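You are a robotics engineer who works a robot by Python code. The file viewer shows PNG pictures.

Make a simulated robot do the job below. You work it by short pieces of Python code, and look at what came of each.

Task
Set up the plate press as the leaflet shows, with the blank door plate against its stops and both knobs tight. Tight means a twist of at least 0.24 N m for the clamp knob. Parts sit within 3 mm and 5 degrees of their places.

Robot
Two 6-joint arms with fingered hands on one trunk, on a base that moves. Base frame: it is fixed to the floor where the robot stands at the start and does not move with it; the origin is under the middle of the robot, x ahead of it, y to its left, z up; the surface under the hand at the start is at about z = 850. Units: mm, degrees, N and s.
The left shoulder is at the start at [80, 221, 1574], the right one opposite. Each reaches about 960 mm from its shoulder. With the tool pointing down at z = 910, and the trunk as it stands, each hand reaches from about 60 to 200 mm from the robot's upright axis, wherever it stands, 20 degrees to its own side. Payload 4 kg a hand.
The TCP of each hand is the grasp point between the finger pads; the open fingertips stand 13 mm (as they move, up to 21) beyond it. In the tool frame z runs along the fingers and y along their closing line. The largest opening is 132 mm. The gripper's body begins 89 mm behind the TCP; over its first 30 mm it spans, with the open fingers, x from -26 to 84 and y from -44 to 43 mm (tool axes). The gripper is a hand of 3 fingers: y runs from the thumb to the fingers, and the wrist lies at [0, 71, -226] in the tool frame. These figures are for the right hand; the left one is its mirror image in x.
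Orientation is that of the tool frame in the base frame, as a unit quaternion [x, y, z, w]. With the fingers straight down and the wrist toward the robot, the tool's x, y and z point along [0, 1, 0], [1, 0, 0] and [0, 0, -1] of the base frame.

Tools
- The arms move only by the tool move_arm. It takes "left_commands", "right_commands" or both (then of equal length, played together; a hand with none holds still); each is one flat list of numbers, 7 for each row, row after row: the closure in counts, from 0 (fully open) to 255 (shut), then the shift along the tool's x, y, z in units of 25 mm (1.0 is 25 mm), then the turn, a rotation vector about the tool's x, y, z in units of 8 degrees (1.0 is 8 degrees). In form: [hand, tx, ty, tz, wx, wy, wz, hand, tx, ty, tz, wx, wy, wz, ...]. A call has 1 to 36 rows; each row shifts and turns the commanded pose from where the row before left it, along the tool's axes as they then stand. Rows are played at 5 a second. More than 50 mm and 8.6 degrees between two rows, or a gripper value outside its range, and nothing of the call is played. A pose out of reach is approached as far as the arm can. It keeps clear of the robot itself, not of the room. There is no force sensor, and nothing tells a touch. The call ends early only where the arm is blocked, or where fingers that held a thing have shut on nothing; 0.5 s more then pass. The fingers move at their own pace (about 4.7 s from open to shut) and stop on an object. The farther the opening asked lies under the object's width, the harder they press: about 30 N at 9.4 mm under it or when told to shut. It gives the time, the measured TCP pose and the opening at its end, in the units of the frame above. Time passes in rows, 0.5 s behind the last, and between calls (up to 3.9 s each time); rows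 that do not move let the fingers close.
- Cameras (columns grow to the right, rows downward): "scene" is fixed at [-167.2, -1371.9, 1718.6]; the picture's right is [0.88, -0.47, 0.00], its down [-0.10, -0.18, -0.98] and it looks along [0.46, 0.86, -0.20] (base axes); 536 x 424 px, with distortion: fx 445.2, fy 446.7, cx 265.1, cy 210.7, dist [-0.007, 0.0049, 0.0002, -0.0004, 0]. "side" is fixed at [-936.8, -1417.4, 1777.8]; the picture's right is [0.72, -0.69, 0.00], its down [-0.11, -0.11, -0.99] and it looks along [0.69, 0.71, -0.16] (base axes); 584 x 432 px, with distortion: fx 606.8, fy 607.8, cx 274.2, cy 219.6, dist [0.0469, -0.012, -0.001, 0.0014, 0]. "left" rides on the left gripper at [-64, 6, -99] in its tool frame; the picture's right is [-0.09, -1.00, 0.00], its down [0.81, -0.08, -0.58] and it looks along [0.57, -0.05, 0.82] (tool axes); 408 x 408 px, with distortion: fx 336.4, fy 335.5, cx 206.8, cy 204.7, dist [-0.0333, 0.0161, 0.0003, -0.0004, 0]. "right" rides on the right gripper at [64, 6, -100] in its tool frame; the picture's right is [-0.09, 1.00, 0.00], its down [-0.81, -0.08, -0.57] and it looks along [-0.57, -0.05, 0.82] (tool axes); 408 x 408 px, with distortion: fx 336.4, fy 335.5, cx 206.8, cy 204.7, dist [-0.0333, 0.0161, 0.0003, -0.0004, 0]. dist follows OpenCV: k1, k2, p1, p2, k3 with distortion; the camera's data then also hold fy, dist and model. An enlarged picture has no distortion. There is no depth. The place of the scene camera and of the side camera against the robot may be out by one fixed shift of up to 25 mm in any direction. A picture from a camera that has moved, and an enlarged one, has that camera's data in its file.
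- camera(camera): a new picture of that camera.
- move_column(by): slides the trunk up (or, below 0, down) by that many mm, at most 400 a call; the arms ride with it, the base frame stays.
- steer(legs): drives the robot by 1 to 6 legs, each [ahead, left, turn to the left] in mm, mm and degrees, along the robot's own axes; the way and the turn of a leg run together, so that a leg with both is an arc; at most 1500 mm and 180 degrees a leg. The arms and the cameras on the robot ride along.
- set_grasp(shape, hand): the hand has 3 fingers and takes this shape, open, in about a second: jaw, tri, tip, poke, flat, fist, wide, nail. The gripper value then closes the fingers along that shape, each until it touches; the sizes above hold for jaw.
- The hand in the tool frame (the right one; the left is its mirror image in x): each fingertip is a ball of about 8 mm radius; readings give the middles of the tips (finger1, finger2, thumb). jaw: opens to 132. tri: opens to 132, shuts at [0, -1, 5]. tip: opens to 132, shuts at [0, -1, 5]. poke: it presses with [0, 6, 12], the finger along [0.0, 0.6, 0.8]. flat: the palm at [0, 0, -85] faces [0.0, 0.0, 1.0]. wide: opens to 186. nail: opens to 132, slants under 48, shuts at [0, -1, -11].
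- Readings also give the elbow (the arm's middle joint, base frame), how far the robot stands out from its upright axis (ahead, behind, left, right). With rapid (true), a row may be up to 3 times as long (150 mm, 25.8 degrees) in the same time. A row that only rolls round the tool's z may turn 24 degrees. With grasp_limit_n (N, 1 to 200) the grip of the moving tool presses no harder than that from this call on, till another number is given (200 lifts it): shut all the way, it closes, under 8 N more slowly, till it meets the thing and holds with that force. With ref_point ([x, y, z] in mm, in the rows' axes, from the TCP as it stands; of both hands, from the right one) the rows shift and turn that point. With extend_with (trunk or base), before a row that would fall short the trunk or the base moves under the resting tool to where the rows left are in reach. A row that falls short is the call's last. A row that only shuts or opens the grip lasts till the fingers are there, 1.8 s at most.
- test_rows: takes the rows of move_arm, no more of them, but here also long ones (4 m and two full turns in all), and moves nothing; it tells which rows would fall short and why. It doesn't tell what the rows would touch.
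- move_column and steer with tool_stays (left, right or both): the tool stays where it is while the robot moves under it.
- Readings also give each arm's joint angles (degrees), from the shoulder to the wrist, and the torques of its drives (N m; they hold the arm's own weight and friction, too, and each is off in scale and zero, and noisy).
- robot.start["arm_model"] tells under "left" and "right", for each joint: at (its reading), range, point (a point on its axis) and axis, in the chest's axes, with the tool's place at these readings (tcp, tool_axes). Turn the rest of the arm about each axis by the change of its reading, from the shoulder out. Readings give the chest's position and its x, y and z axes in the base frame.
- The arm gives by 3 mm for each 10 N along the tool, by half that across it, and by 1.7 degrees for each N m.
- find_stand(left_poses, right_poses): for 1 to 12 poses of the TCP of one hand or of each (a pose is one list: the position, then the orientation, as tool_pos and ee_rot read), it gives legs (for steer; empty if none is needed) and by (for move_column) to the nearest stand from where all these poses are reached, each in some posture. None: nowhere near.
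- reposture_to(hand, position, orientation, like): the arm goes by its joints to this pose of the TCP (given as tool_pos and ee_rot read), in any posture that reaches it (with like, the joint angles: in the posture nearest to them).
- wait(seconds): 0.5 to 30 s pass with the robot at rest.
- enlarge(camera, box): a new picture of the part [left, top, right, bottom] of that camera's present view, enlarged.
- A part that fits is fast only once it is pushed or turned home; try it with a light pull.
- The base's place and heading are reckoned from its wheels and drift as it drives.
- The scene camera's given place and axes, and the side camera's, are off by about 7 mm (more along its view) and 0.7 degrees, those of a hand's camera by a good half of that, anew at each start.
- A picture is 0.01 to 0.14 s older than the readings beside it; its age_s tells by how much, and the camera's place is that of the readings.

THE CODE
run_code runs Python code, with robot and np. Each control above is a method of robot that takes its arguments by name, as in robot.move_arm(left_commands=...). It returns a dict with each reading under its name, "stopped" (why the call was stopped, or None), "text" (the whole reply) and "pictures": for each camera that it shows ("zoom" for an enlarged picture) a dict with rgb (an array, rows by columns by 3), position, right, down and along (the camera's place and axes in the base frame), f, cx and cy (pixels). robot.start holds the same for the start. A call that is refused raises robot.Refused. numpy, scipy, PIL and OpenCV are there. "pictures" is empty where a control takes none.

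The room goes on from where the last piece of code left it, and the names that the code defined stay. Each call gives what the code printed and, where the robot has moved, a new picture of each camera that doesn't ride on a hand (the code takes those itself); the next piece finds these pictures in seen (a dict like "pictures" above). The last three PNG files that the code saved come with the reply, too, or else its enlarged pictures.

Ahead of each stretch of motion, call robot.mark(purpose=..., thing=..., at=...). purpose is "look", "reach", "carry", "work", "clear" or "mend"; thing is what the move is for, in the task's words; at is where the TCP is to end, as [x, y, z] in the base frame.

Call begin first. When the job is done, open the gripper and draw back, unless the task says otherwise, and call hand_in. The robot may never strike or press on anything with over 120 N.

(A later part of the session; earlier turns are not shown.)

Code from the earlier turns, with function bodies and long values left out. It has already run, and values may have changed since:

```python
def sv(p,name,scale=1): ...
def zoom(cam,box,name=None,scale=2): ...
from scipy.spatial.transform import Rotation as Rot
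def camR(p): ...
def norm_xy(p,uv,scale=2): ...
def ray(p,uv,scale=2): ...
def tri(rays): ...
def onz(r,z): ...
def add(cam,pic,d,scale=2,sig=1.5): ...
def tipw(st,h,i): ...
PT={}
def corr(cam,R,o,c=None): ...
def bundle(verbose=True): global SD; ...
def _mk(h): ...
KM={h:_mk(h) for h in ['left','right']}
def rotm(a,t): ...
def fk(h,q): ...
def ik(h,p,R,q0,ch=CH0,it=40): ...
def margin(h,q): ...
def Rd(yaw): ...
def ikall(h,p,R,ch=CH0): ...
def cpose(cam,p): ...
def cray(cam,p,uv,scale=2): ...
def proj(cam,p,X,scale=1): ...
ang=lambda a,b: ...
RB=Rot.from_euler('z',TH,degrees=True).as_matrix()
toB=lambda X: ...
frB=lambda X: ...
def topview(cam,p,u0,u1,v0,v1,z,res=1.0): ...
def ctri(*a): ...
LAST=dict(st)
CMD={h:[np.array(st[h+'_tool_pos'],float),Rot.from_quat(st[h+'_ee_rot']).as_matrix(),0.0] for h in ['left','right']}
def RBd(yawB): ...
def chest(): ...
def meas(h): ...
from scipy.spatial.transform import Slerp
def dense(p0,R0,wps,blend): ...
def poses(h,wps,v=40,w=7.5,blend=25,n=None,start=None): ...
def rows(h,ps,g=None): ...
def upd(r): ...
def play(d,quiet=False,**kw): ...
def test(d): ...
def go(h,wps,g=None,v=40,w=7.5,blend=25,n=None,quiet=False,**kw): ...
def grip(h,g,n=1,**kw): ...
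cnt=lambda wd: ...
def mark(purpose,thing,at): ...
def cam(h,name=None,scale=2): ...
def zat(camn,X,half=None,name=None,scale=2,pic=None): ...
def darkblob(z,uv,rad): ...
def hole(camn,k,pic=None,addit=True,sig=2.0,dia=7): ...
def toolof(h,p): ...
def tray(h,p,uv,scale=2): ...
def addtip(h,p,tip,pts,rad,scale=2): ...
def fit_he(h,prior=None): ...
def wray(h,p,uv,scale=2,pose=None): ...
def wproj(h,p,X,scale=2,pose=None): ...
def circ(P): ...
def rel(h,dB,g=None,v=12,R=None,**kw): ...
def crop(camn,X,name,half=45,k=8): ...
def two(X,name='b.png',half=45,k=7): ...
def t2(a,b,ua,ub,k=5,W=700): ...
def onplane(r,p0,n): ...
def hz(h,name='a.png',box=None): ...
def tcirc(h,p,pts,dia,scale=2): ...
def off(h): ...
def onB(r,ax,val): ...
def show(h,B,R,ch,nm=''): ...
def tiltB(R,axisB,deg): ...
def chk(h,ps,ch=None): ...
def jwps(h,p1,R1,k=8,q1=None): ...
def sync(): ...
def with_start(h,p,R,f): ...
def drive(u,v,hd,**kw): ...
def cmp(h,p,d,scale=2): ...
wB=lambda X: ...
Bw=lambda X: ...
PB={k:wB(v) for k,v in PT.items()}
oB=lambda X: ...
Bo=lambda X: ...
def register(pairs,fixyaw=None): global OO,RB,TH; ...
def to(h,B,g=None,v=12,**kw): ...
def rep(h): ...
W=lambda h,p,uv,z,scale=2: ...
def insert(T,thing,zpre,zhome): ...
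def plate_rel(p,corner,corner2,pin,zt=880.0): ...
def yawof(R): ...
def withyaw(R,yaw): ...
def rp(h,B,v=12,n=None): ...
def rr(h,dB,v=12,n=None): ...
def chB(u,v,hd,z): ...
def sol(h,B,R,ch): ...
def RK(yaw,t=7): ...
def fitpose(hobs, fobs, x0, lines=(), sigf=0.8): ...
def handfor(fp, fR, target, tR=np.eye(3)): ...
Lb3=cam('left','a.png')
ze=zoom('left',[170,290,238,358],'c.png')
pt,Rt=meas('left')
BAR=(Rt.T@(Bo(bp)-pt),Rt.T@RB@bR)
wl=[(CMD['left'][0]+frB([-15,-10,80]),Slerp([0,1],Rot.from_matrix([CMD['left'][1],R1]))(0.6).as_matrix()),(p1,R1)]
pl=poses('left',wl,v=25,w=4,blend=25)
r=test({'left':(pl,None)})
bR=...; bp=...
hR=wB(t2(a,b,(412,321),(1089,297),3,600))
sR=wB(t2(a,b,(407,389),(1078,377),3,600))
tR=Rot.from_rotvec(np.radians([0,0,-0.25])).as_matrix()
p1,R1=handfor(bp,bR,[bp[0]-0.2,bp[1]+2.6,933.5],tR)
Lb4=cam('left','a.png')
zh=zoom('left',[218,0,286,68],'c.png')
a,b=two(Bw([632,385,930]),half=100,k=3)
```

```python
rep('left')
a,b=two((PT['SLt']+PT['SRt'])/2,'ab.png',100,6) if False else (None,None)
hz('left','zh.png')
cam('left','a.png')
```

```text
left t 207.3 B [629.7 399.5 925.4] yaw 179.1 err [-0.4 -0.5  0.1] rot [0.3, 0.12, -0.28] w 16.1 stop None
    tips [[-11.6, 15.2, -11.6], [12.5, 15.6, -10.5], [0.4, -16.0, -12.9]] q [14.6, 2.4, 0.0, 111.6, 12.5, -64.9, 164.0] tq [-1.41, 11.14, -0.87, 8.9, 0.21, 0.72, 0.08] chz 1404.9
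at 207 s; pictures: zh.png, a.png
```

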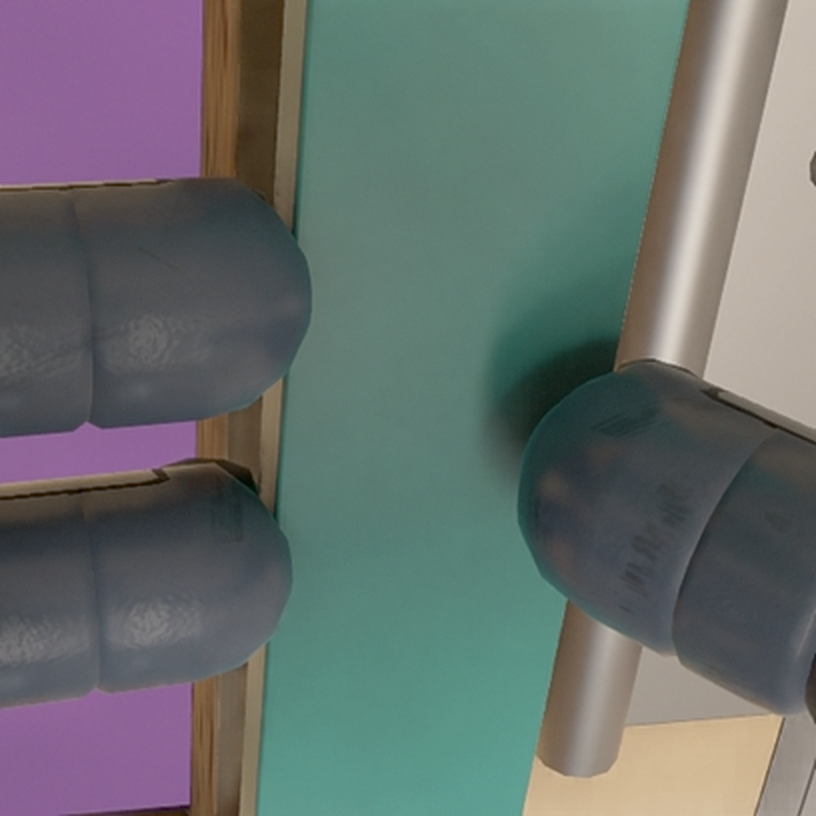

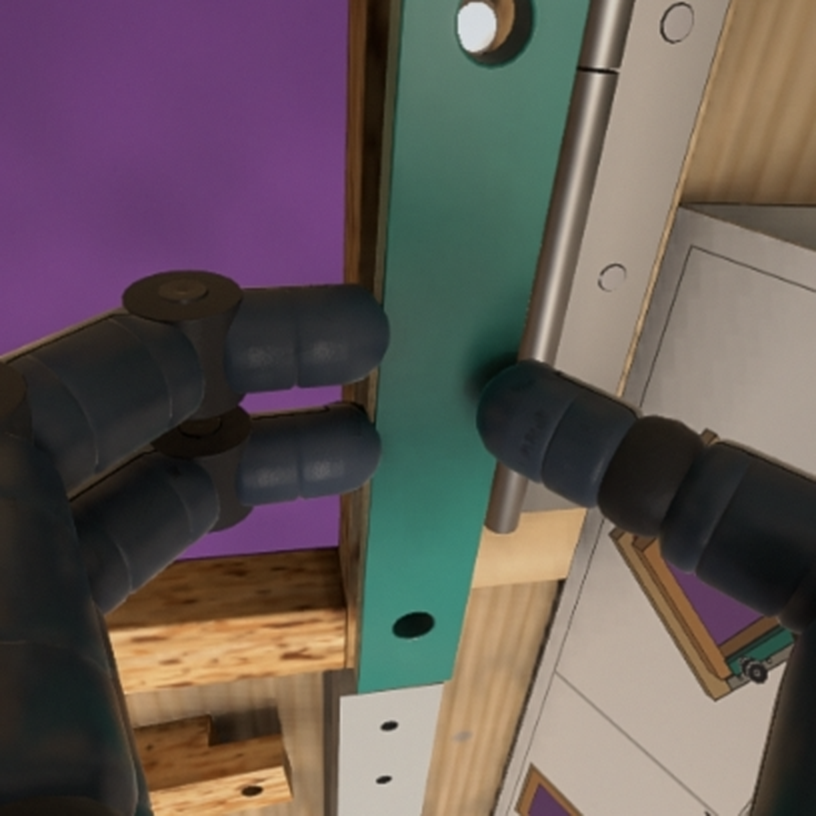

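```python
zh=zoom('left',[210,0,290,80],'zh.png')
print(zh['rgb'].shape, oB(zh['position']), toB(zh['right']), toB(zh['down']))
print(PB['SLt'],PB['SRt'])
a,b=two(PT['SRt'],'b.png',25,12)
a2,b2=two(PT['SLt'],'c.png',25,12)
```

```text
(408, 408, 3) [ 607.1  463.8 1022.6] [1.  0.1 0.2] [-0.  -0.8  0.6]
[631.6 452.9 922.7] [631.6 333.2 922.7]
at 207 s; pictures: zh.png, b.png, c.png
```

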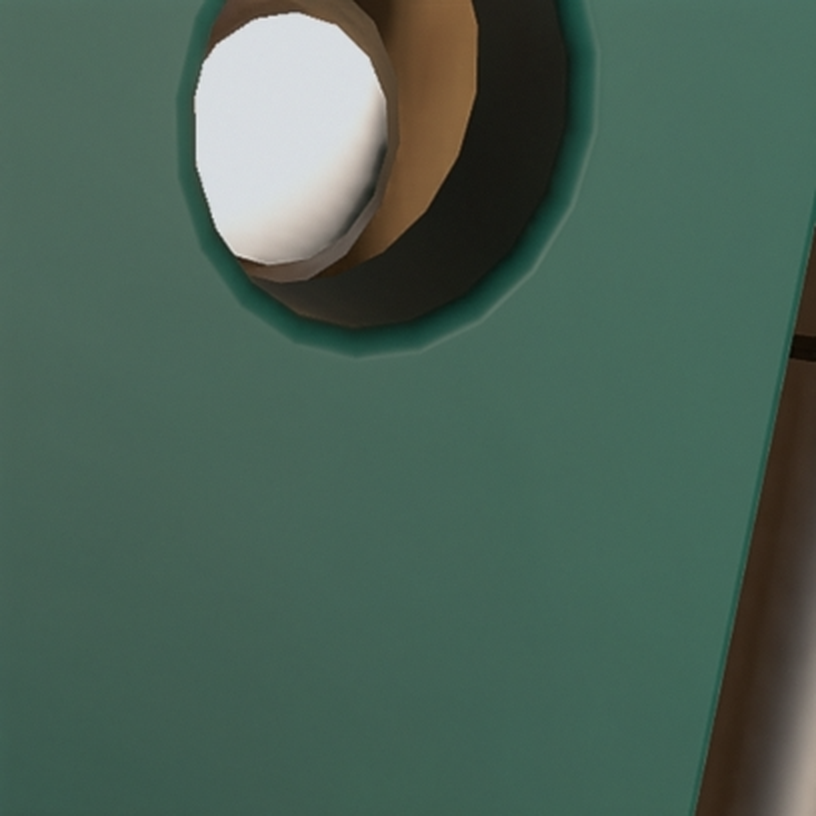

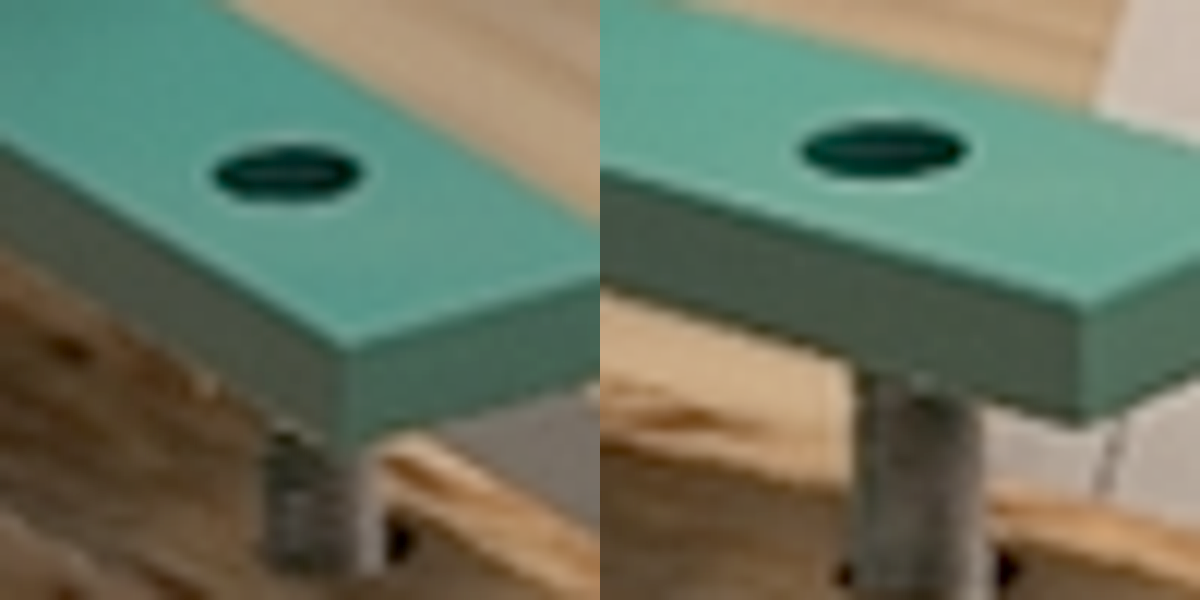

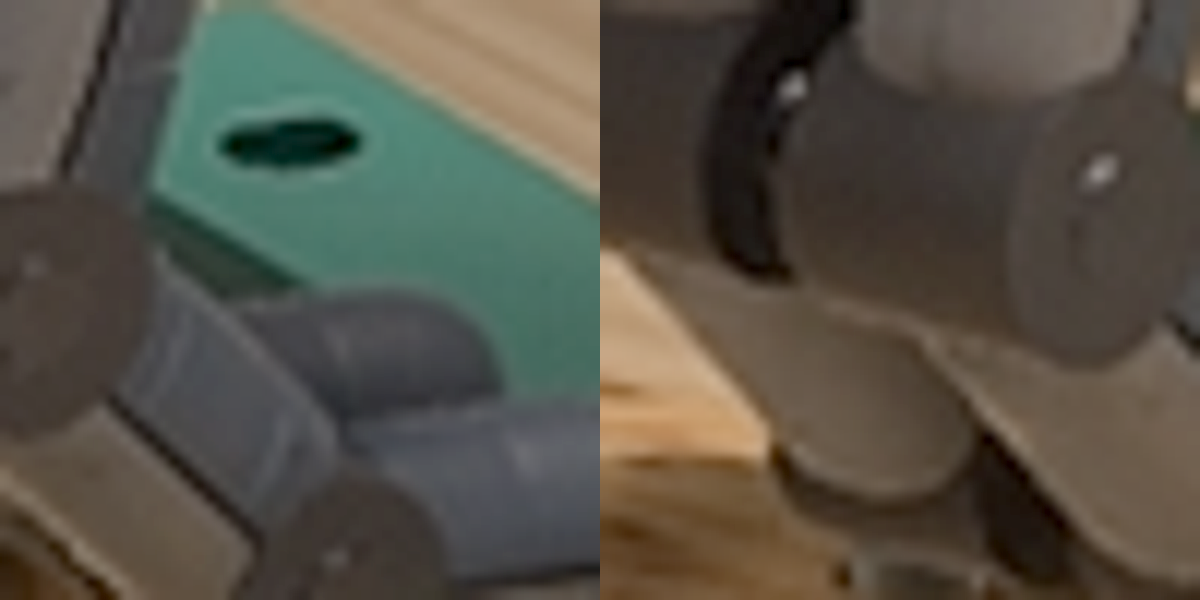

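```python
hb=[(472,0),(478,40),(476,90),(462,155),(430,210),(385,255),(335,272)]
ht=[(566,20),(568,90),(552,165),(510,245),(440,305),(360,326),(290,310),(235,258),(198,180),(196,80),(222,5)]
st=[(293,13),(350,33),(384,95),(385,155),(345,235),(275,265),(228,248),(196,130),(205,60),(240,25)]
for z in (932,933,934):
    c,d=circ([oB(W('left',zh,p,z)) for p in ht]); print('top',z,c,d)
    c,d=circ([oB(W('left',zh,p,z-7.7)) for p in hb]); print('bot',c,d)
c,d=circ([oB(W('left',zh,p,922.7)) for p in st]); print('stud',c,d)
print(wB(t2(a,b,(289,173),(885,150),12,600)))
print(wB(t2(a,b,(323,500),(921,490),12,600)))
```

```text
top 932 [630.9 454.6 932. ] 9.763606534378878
bot [631.3 454.5 924.3] 9.266410507530757
top 933 [630.6 454.7 933. ] 9.659102730992371
bot [631.  454.6 925.3] 9.174780213121371
top 934 [630.3 454.8 934. ] 9.554598927562509
bot [630.7 454.7 926.3] 9.083149918653554
stud [631.1 453.1 922.7] 5.940610184387565
[630.8 334.4 932.1]
[631.7 332.7 911. ]
at 207 s; pictures: none, as the robot has not moved
```

```python
mark('carry','green clamp bar',Bo([630.3,397.9,907]))
rel('left',[0.6,-1.7,-1.0],v=3)
zh=zoom('left',[210,0,290,80],'zh.png')
a,b=two(PT['SRt'],'b.png',25,12)
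```

```text
left t 207.9 B [631.1 397.  924.1] yaw 179.1 err [ 0.4 -1.3 -0.2] rot [0.3, 0.12, -0.28] w 16.1 stop None
    tips [[-11.6, 15.2, -11.6], [12.5, 15.6, -10.5], [0.4, -16.0, -12.9]] q [14.3, 2.5, 0.0, 111.4, 12.2, -64.7, 164.2] tq [-2.39, 10.29, -1.06, 8.48, 0.0, 0.92, 0.13] chz 1404.9
at 208 s; pictures: scene, side, zh.png, b.png
```

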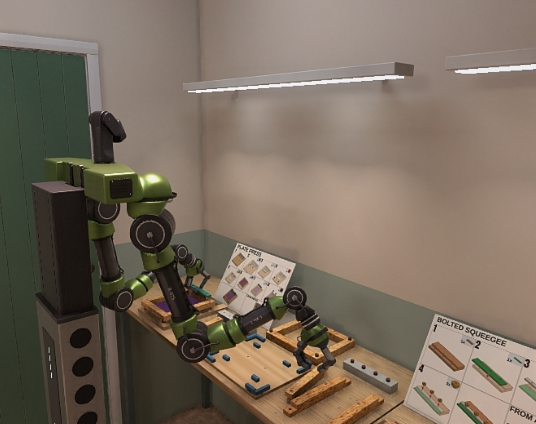

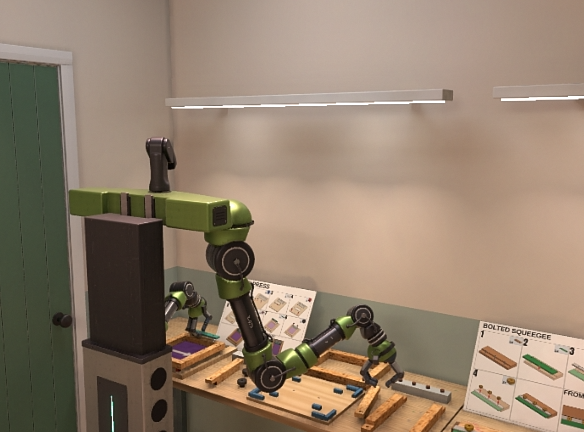

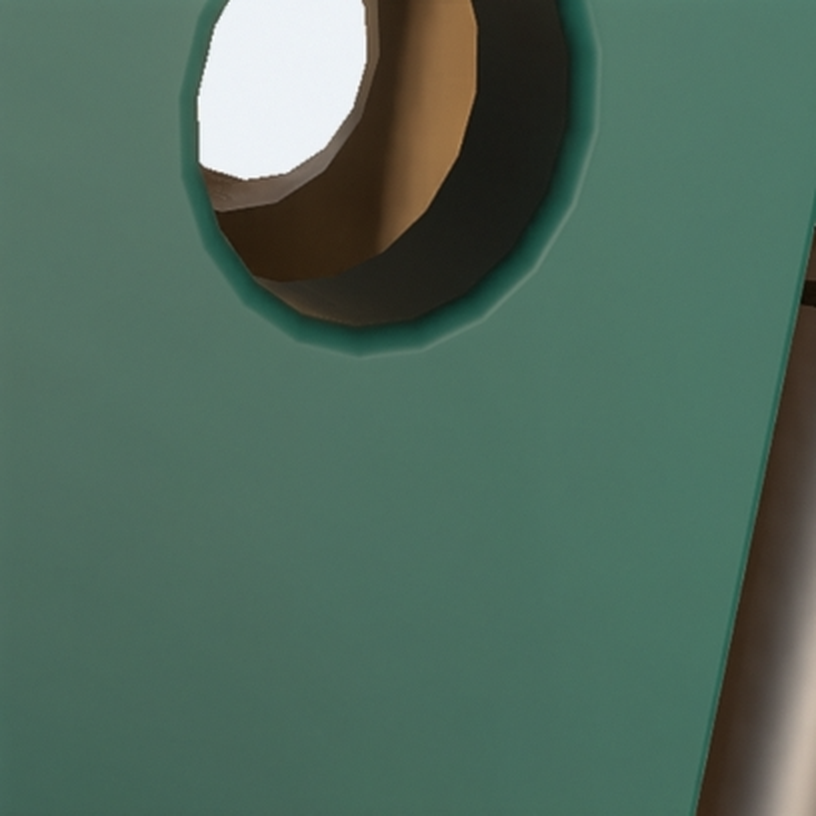

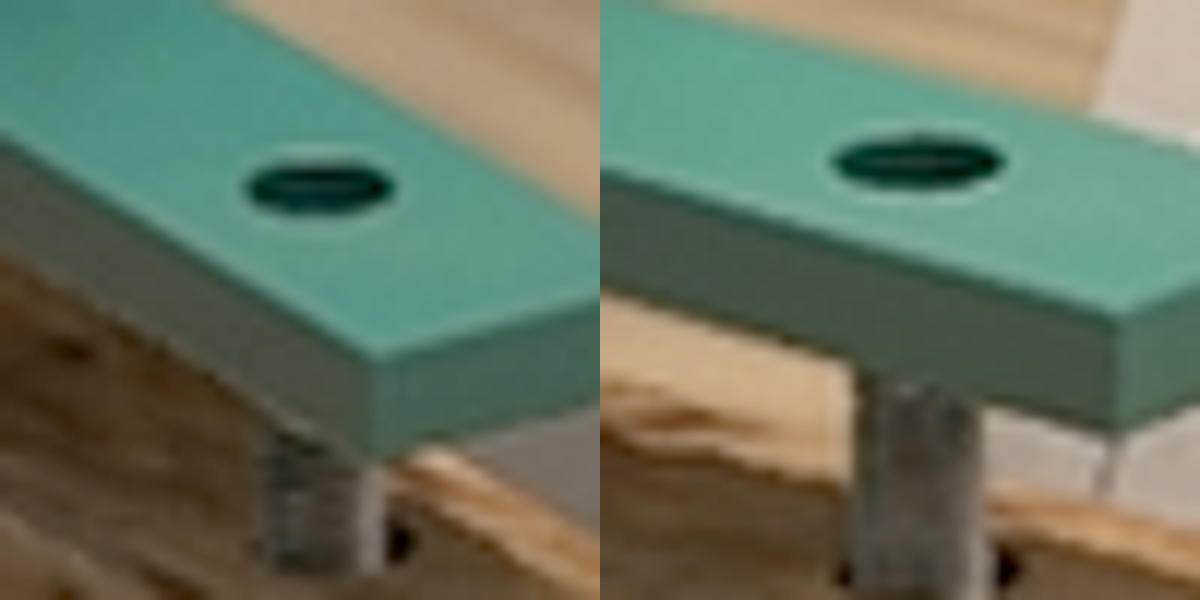

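```python
rel('left',[-0.3,0.3,-4.5],v=2)
zh=zoom('left',[210,0,290,80],'zh.png')
a,b=two(PT['SRt'],'b.png',25,12)
cam('left','a.png')
```

```text
left t 209.0 B [631.5 397.7 919.4] yaw 179.1 err [ 1.1 -1.  -0.4] rot [0.21, 0.04, -0.29] w 16.2 stop None
    tips [[-11.6, 15.2, -11.6], [11.7, 16.7, -11.5], [0.4, -16.0, -12.9]] q [14.2, 2.2, 0.0, 110.8, 12.3, -63.9, 164.1] tq [-1.41, 10.83, -1.39, 8.49, 0.18, 0.77, -0.04] chz 1404.9
at 209 s; pictures: scene, side, zh.png, b.png, a.png
```

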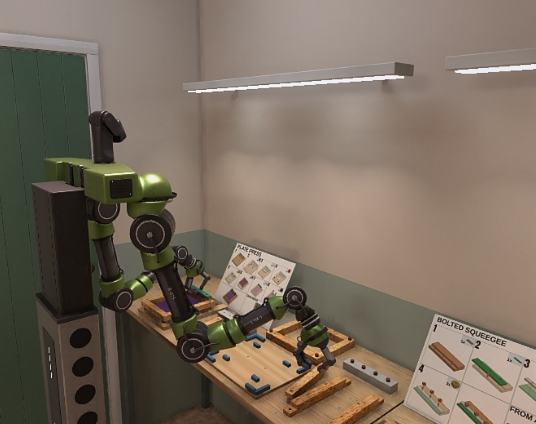

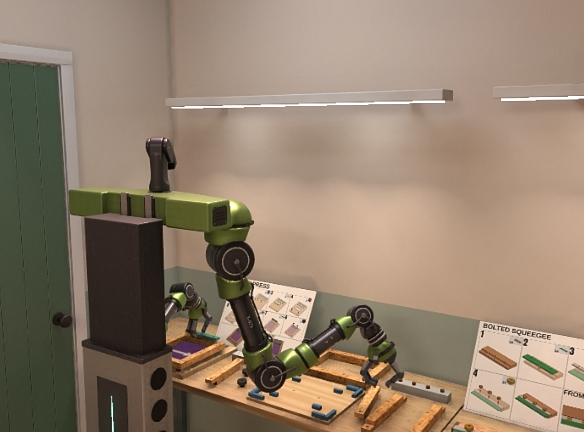

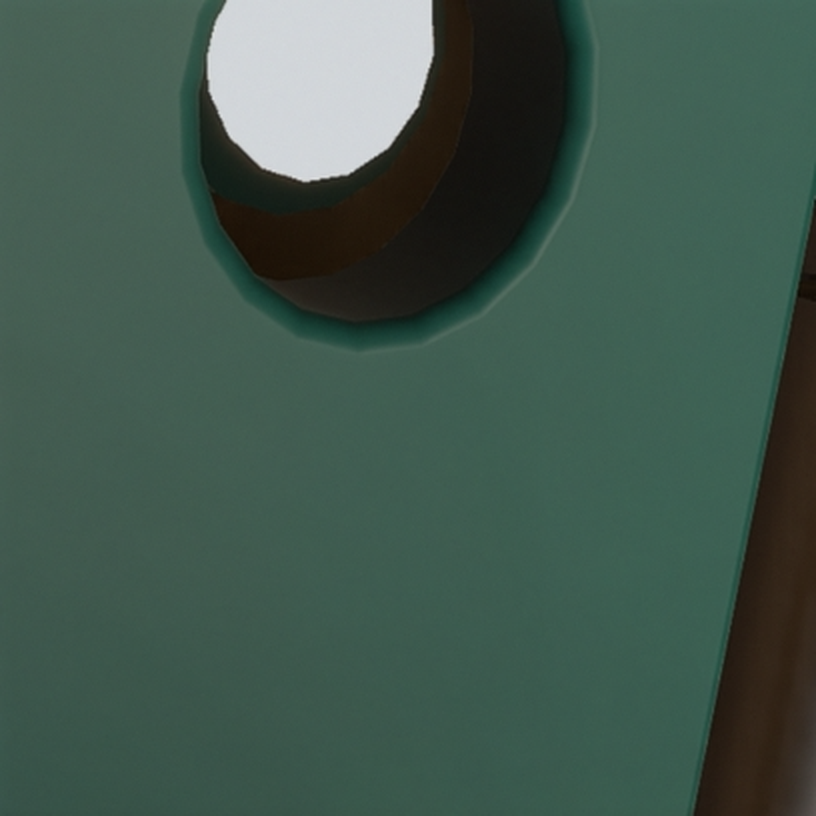

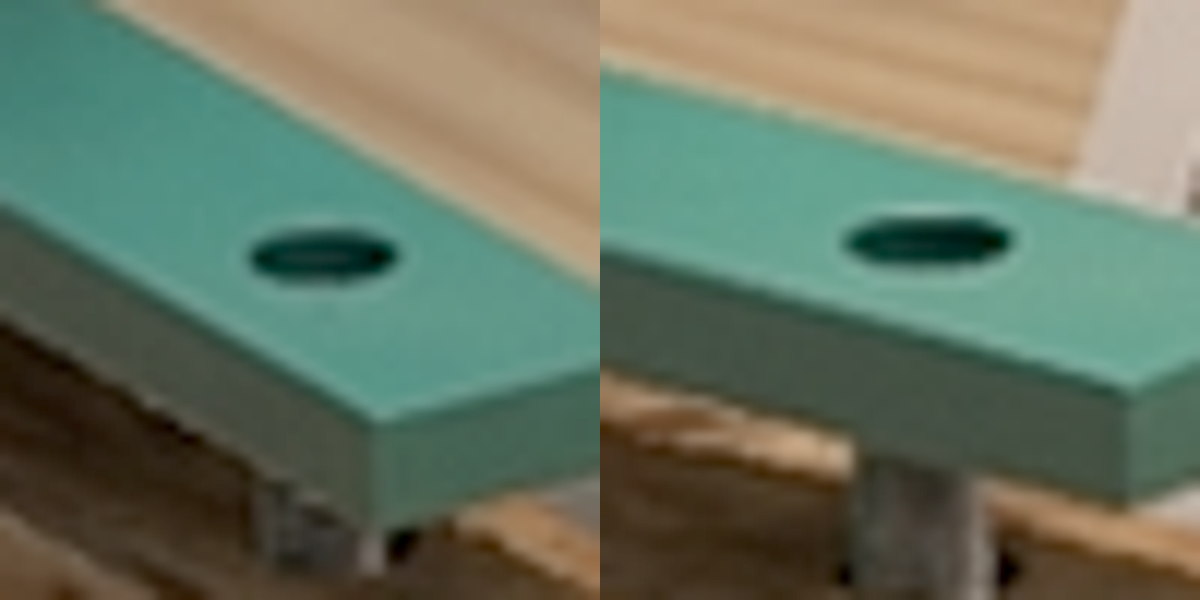

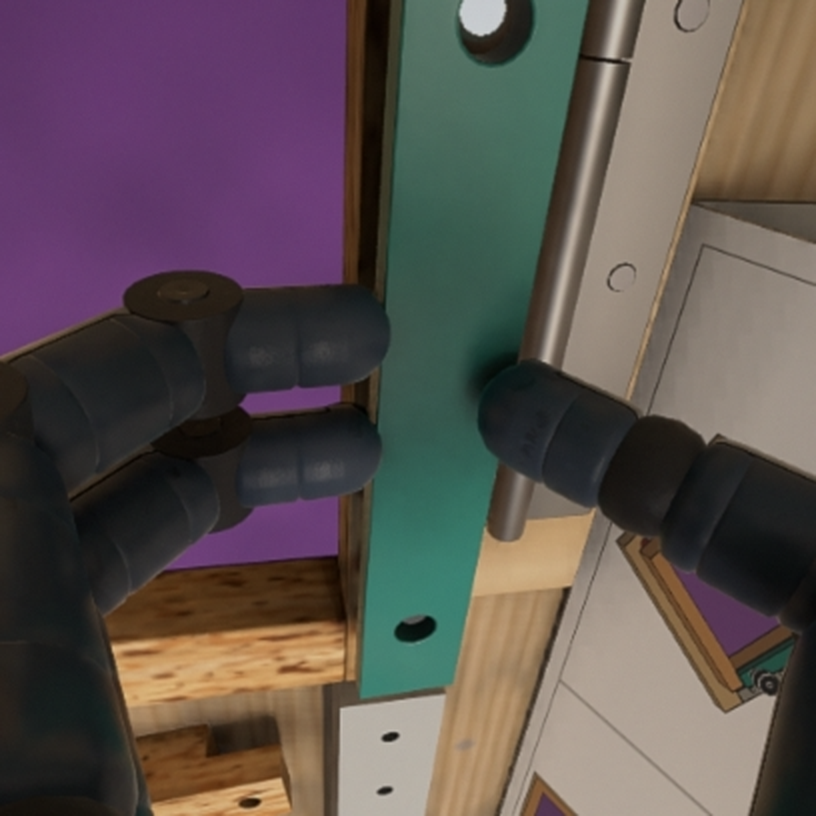

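```python
rel('left',[-0.3,0.5,-11.5],v=3)
a,b=two(PT['SRt'],'b.png',40,8)
cam('left','a.png')
```

```text
left t 210.5 B [630.7 397.9 909.5] yaw 179.1 err [ 0.6 -1.2  1.2] rot [0.3, 0.12, -0.28] w 16.1 stop None
    tips [[-11.6, 15.2, -11.6], [11.7, 16.7, -11.5], [0.4, -16.0, -12.9]] q [14.3, 1.7, 0.0, 109.6, 12.6, -62.2, 163.6] tq [-2.15, 10.38, -0.82, 8.69, 0.16, 0.88, -0.05] chz 1404.9
at 210 s; pictures: scene, side, b.png, a.png
```

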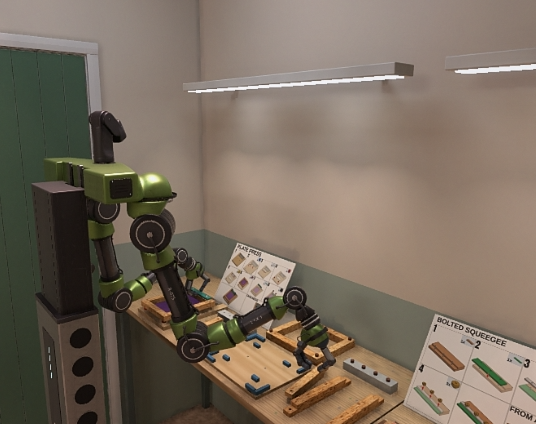

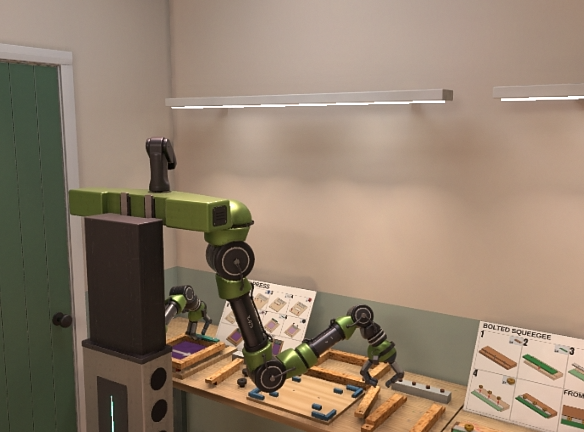

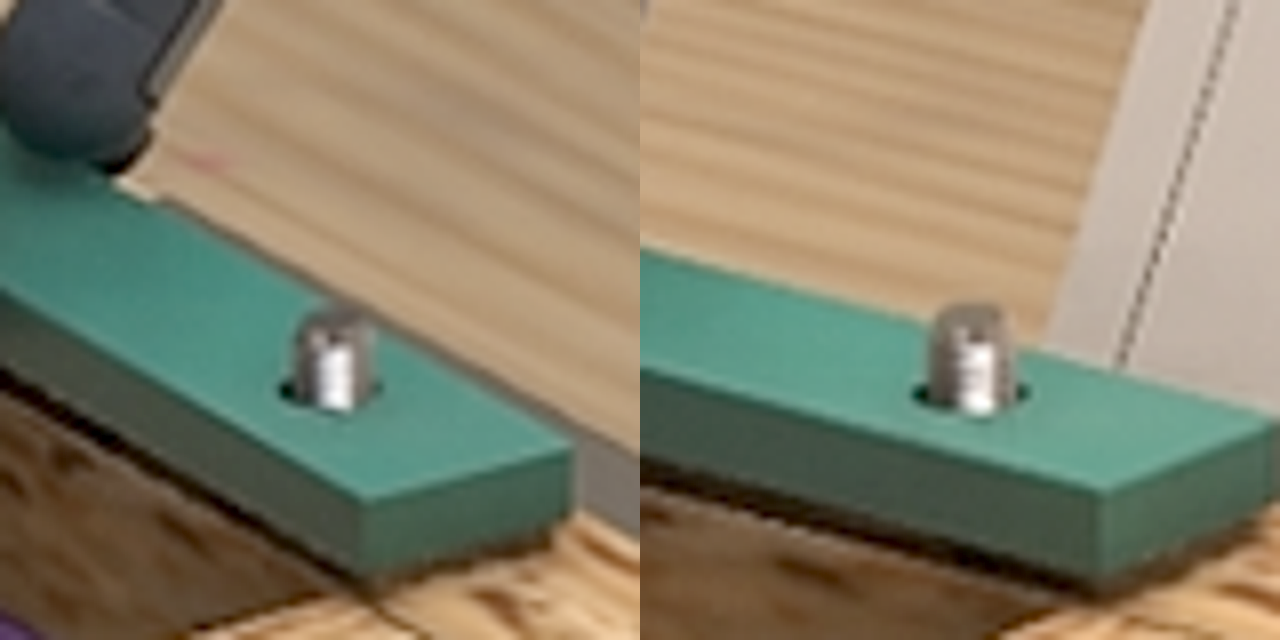

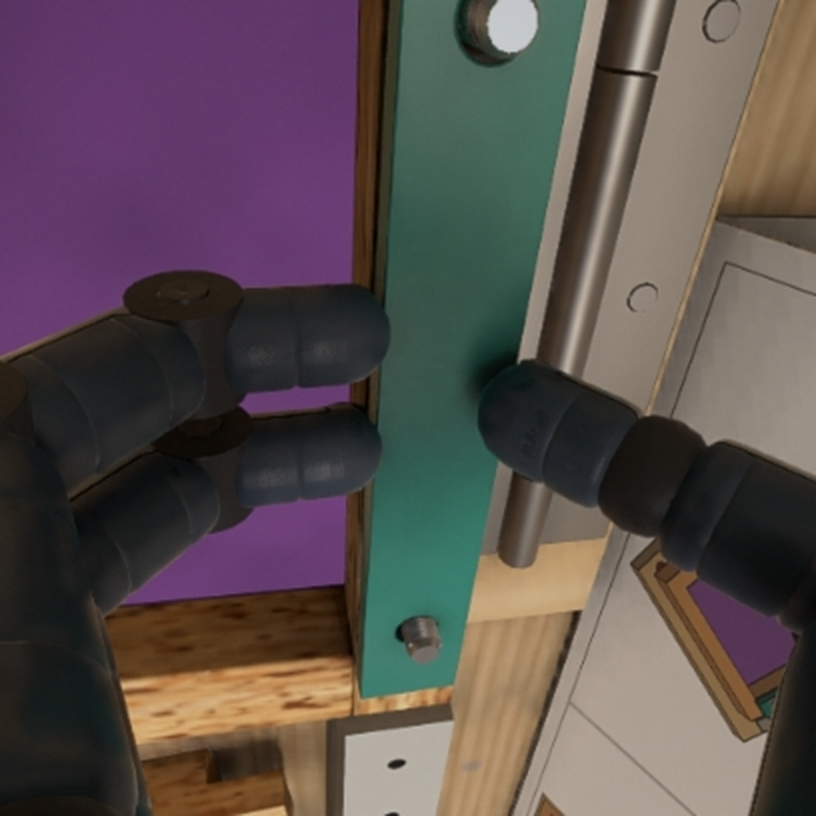

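```python
rel('left',[0,0.2,-1.2],v=3)
mark('clear','green clamp bar',Bo([625,398,975]))
grip('left',cnt(30),1)
hz('left','zh.png')
rel('left',[-6,0,66],v=20)
a,b=two((PT['SRt']+PT['SLt'])/2,'b.png',90,4)
Lb5=cam('left','a.png')
```

```text
left t 211.1 B [629.2 398.  908. ] yaw 179.1 err [-0.9 -1.4  0.9] rot [0.3, 0.12, -0.28] w 16.1 stop None
    tips [[-11.6, 15.2, -11.6], [11.7, 16.7, -11.5], [0.4, -16.0, -12.9]] q [14.3, 1.6, 0.0, 109.4, 12.6, -62.0, 163.5] tq [-1.88, 9.99, -1.02, 8.17, 0.13, 0.8, 0.1] chz 1404.9
left t 212.1 B [629.1 398.2 907.5] yaw 179.1 err [-1.  -1.2  0.4] rot [0.3, 0.12, -0.28] w 29.1 stop None
    tips [[-11.7, 23.0, -10.4], [11.9, 23.1, -11.2], [0.5, -23.5, -12.4]] q [14.3, 1.6, 0.0, 109.3, 12.6, -61.9, 163.5] tq [-0.72, 10.64, -0.88, 8.0, 0.12, 0.76, 0.02] chz 1404.9
left t 213.6 B [624.8 397.6 975.3] yaw 179.1 err [ 0.7 -1.7  2.2] rot [0.3, 0.12, -0.28] w 29.5 stop None
    tips [[-11.7, 23.0, -10.4], [11.9, 23.1, -11.2], [0.2, -23.4, -11.9]] q [14.5, 4.4, 0.0, 117.8, 11.7, -72.9, 165.9] tq [-1.35, 10.96, -0.95, 8.5, 0.14, 0.58, 0.07] chz 1404.9
at 214 s; pictures: scene, side, zh.png, b.png, a.png
```

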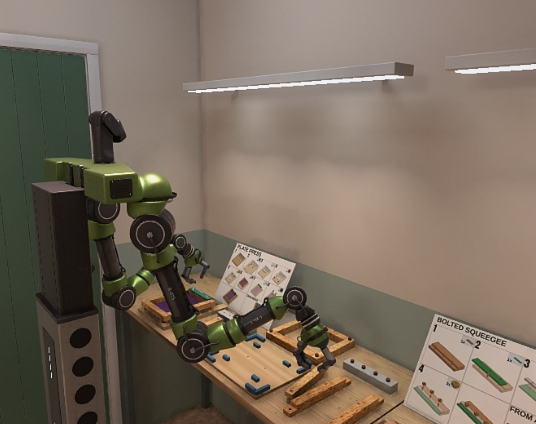

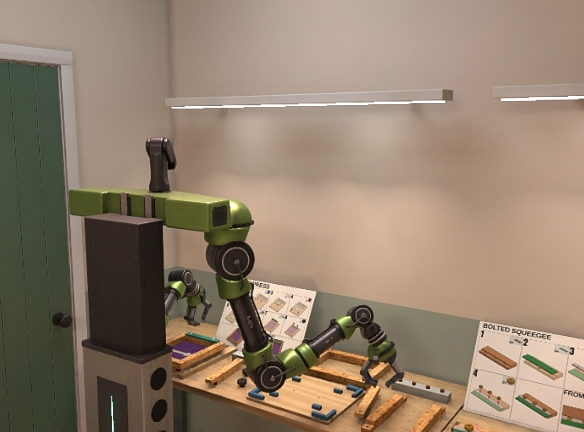

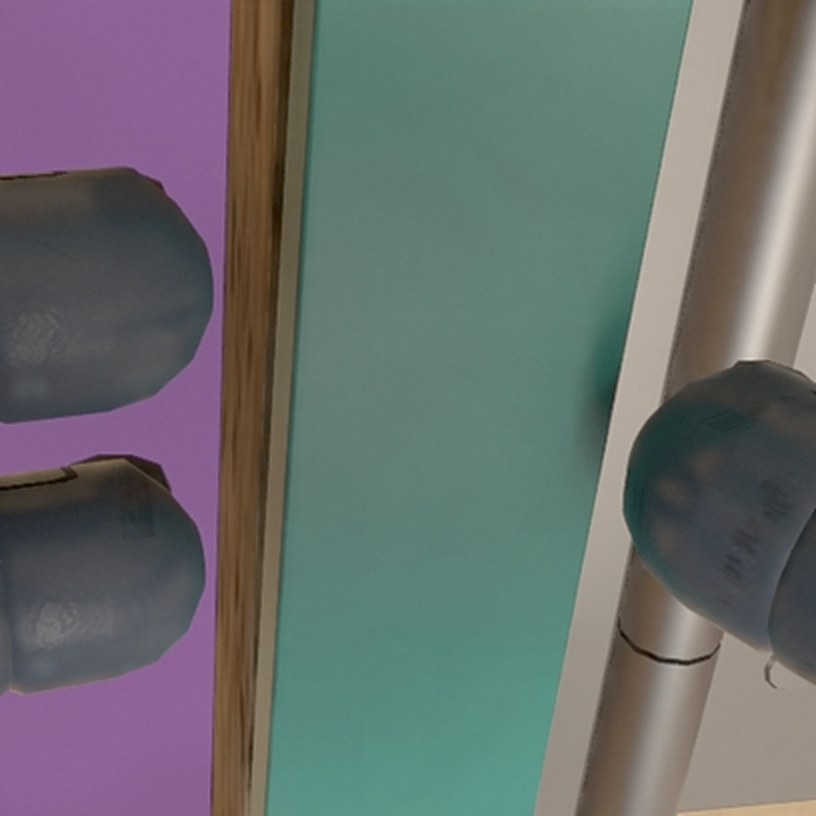

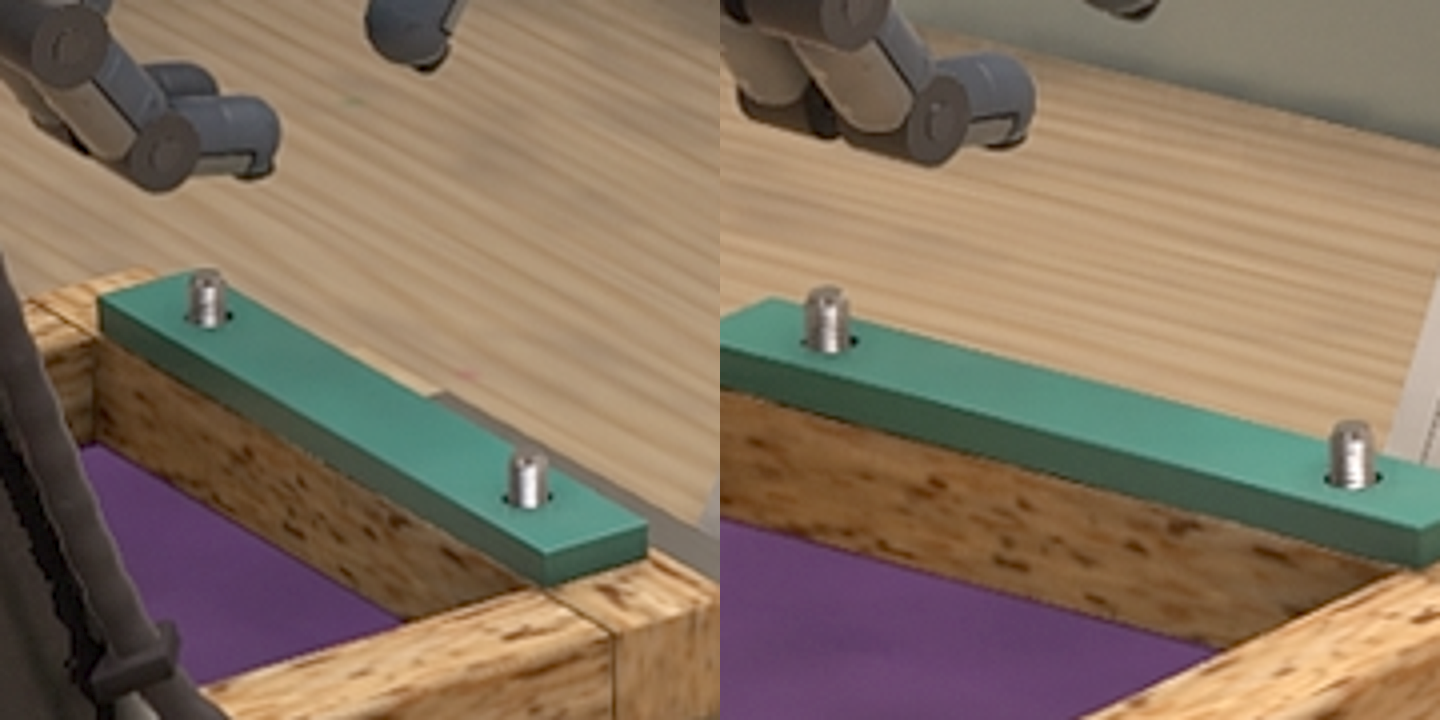

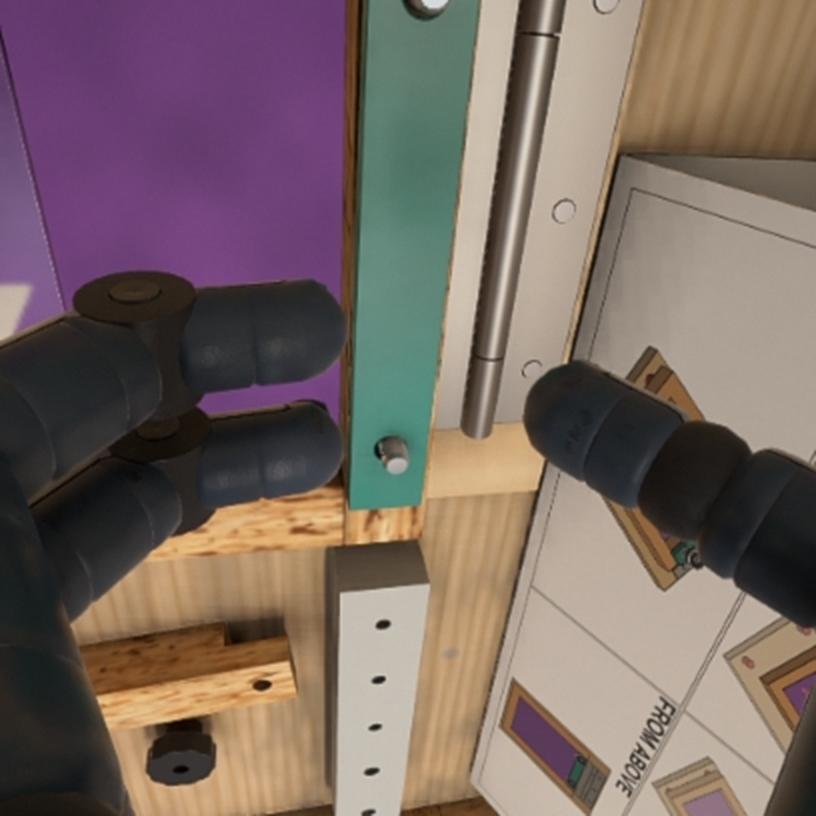

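```python
zk=zoom('left',[55,338,125,408],'zh.png')
def scan(B,t,ch,yaws=range(200,-181,-10)):
    out=[]
    for y in yaws:
        q=sol('left',B,RK(y,t),ch)
        out.append(None if q is None else round(margin('left',q)))
    return out
for bu in (71,30,0,-30,-60):
    for t in (0,7):
        for B in ([631.6,333.2,940],[631.5,452.8,940]):
            print(bu,t,B[1],scan(B,t,chB(bu,76,0,1585),range(200,-181,-20)))
```

```text
71 0 333.2 [16, -1, 28, 51, 39, 28, 17, 9, 3, 1, 0, 2, 6, 12, 22, 33, 45, 42, 16, -1]
71 0 452.8 [-5, 20, 46, 45, 33, 23, 14, 9, 7, 7, 7, 9, 13, 21, 31, 42, 50, 25, -5, 20]
71 7 333.2 [12, -2, 24, 47, 39, 29, 19, 11, 5, 2, 1, 3, 8, 15, 24, 34, 44, 37, 12, -2]
71 7 452.8 [-6, 16, 40, 44, 34, 24, 16, 10, 6, 4, 5, 9, 15, 23, 32, 42, 44, 21, -6, 16]
30 0 333.2 [17, -1, 29, 53, 42, 31, 22, 16, 16, None, None, None, 15, 18, 26, 36, 47, 43, 17, -1]
30 0 452.8 [-3, 19, 45, 48, 38, 29, 20, None, None, None, None, None, None, 26, 34, 45, 53, 28, -3, 19]
30 7 333.2 [13, -2, 24, 47, 42, 33, 24, 17, 11, 9, 8, 10, 13, 19, 27, 37, 46, 38, 13, -2]
30 7 452.8 [-4, 15, 40, 48, 39, 30, 23, 18, 17, 16, 17, 18, 21, 27, 36, 45, 47, 23, -4, 15]
0 0 333.2 [18, -1, 29, 54, 45, 35, 27, None, None, None, None, None, None, None, 30, 39, 50, 45, 18, -1]
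0 0 452.8 [-1, 18, 46, 47, 36, None, None, None, None, None, None, None, None, None, 30, 43, 52, 30, -1, 18]
0 7 333.2 [14, -2, 25, 48, 46, 36, 29, 23, 14, None, None, None, 21, 25, 32, 40, 49, 39, 14, -2]
0 7 452.8 [-2, 15, 41, 44, 37, 26, None, None, None, None, None, None, None, 20, 33, 41, 47, 26, -2, 15]
-30 0 333.2 [19, -2, 30, 48, 39, 21, None, None, None, None, None, None, None, None, None, 30, 43, 47, 19, -2]
-30 0 452.8 [1, 18, 43, 33, None, None, None, None, None, None, None, None, None, None, None, 25, 39, 33, 1, 18]
-30 7 333.2 [15, -2, 26, 43, 36, 26, None, None, None, None, None, None, None, None, None, 31, 39, 42, 15, -2]
-30 7 452.8 [-1, 15, 35, 27, None, None, None, None, None, None, None, None, None, None, None, 19, 32, 29, -1, 15]
-60 0 333.2 [21, -1, 33, 34, None, None, None, None, None, None, None, None, None, None, None, None, 24, 38, 21, -1]
-60 0 452.8 [3, 20, 26, None, None, None, None, None, None, None, None, None, None, None, None, None, None, 31, 3, 20]
-60 7 333.2 [18, -2, 29, 23, None, None, None, None, None, None, None, None, None, None, None, None, None, 27, 18, -2]
-60 7 452.8 [None, None, None, None, None, None, None, None, None, None, None, None, None, None, None, None, None, None, None, None]
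at 214 s; pictures: zh.png
```

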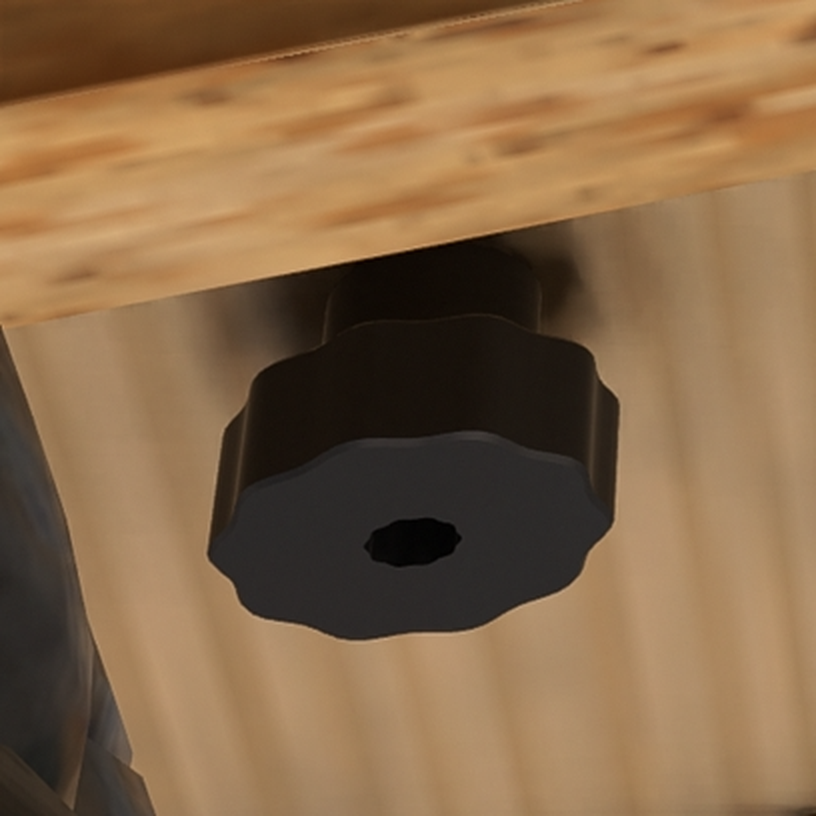

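```python
print(KM['left']['rg'])
def scan2(B,t,ch):
    m=[];e=[]
    for y in range(60,-61,-10):
        q=sol('left',B,RK(y,t),ch)
        if q is None: return None
        m.append(q[4]); e.append(q[2])
    return round(min(m)),round(min(e))
for t in (0,4,7):
  for bu,bv in ((71,76),(60,76),(50,76),(40,76),(50,170),(40,170),(30,170)):
    print(t,bu,bv,[scan2(B,t,chB(bu,bv,0,1585)) for B in ([631.6,333.2,946],[631.6,333.2,934],[631.5,452.8,946],[631.5,452.8,934])])
for y in (0,20,-20,140,120,90):
    show('left',[537.6,91.3,873],RK(y,0),chB(71,76,0,1585),y); show('left',[455,51.3,873],RK(y,0),chB(71,76,0,1585),y)
```

```text
[[-107.  107.]
 [ -66.  124.]
 [   2.  147.]
 [-164.  164.]
 [-115.  115.]
 [-172.  172.]]
0 71 76 [(-117, 44), (-113, 40), (-110, 31), (-105, 21)]
0 60 76 [(-114, 39), (-111, 34), (-106, 17), None]
0 50 76 [(-111, 33), (-107, 25), None, None]
0 40 76 [(-107, 23), None, None, None]
0 50 170 [(-111, 32), (-106, 23), (-110, 31), (-106, 22)]
0 40 170 [(-107, 21), None, (-106, 19), None]
0 30 170 [None, None, None, None]
4 71 76 [(-116, 52), (-113, 49), (-112, 42), (-109, 38)]
4 60 76 [(-114, 48), (-112, 44), (-110, 37), (-106, 30)]
4 50 76 [(-113, 44), (-109, 39), (-106, 30), (-101, 20)]
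4 40 76 [(-110, 38), (-107, 33), (-102, 17), None]
4 50 170 [(-112, 43), (-109, 38), (-112, 42), (-109, 38)]
4 40 170 [(-110, 38), (-106, 32), (-110, 37), (-106, 31)]
4 30 170 [(-107, 31), (-102, 22), (-107, 30), (-101, 20)]
7 71 76 [(-115, 57), (-113, 54), (-112, 49), (-109, 45)]
7 60 76 [(-114, 53), (-111, 50), (-110, 44), (-107, 40)]
7 50 76 [(-112, 50), (-110, 46), (-108, 39), (-104, 34)]
7 40 76 [(-111, 45), (-108, 41), (-105, 33), (-101, 26)]
7 50 170 [(-112, 49), (-109, 45), (-112, 49), (-109, 45)]
7 40 170 [(-110, 45), (-107, 40), (-110, 44), (-107, 40)]
7 30 170 [(-108, 40), (-105, 35), (-108, 39), (-104, 34)]
0 left [537.6, 91.3, 873] (11, [-24, 27, 40, 16, -104, 22])
0 left [455, 51.3, 873] (7, [-33, 15, 59, 21, -108, 33])
20 left [537.6, 91.3, 873] (15, [-21, 23, 46, 26, -100, 39])
20 left [455, 51.3, 873] (14, [-30, 12, 63, 30, -101, 49])
-20 left [537.6, 91.3, 873] (10, [-27, 29, 37, 4, -105, 6])
-20 left [455, 51.3, 873] (4, [-36, 17, 56, 11, -111, 16])
140 left [537.6, 91.3, 873] (15, [-25, 1, 76, 15, -39, 157])
140 left [455, 51.3, 873] (-5, [-38, -7, 84, 2, -38, 177])
120 left [537.6, 91.3, 873] (46, [-22, 3, 74, 32, -48, 126])
120 left [455, 51.3, 873] (31, [-34, -6, 83, 24, -43, 141])
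90 left [537.6, 91.3, 873] (48, [-19, 8, 68, 41, -67, 95])
90 left [455, 51.3, 873] (53, [-29, -2, 79, 39, -62, 105])
at 214 s; pictures: none, as the robot has not moved
```

```python
for y in (130,120,100,90):
    show('left',[455,51.3,873],RK(y,2),chest(),y); show('left',[455,51.3,930],RK(y,2),chest(),y)
a,b=two(PT['K2'],'b.png',100,3)
ps=poses('left',[(Bo([470,90,960]),RK(125,2)),(Bo([455,51.3,915]),RK(120,2))],v=40,w=7.5,blend=40)
chk('left',ps); test({'left':(ps,None)})
print(LAST.keys())
```

```text
130 left [455, 51.3, 873] (5, [-37, -6, 114, 9, -71, 167])
130 left [455, 51.3, 930] (4, [-37, -3, 122, 8, -81, 168])
120 left [455, 51.3, 873] (17, [-35, -5, 114, 16, -74, 155])
120 left [455, 51.3, 930] (14, [-35, -3, 121, 15, -83, 158])
100 left [455, 51.3, 873] (33, [-32, -3, 112, 28, -82, 135])
100 left [455, 51.3, 930] (24, [-32, -1, 119, 27, -91, 139])
90 left [455, 51.3, 873] (28, [-31, -2, 110, 32, -87, 125])
90 left [455, 51.3, 930] (20, [-31, 0, 118, 32, -95, 130])
left [7, 10, 11, 13, 13, 14, 14, 14, 17, 15, 15, 15] [-35.  -4. 119.  16. -81. 157.]
every row is in reach
left fingertips at the last pose, as now bent (base frame): [[430.0, 168.0, 926.0], [413.0, 152.0, 927.0], [453.0, 125.0, 926.0]]
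dict_keys(['stopped', 'text', 'time', 'left_tool_pos', 'left_ee_rot', 'left_gripper_width', 'left_shape', 'left_fingertips', 'left_joint angles', 'left_joint torques', 'left_elbow', 'right_tool_pos', 'right_ee_rot', 'right_gripper_width', 'right_shape', 'right_fingertips', 'right_joint angles', 'right_joint torques', 'right_elbow', 'trunk travel left (down, up)', 'robot x, y, heading', 'stands out', 'chest position', 'chest axes', 'pictures', 'arm_model', "left joints allow a turn about the tool's z of", "right joints allow a turn about the tool's z of"])
at 214 s; pictures: scene, side, b.png
```

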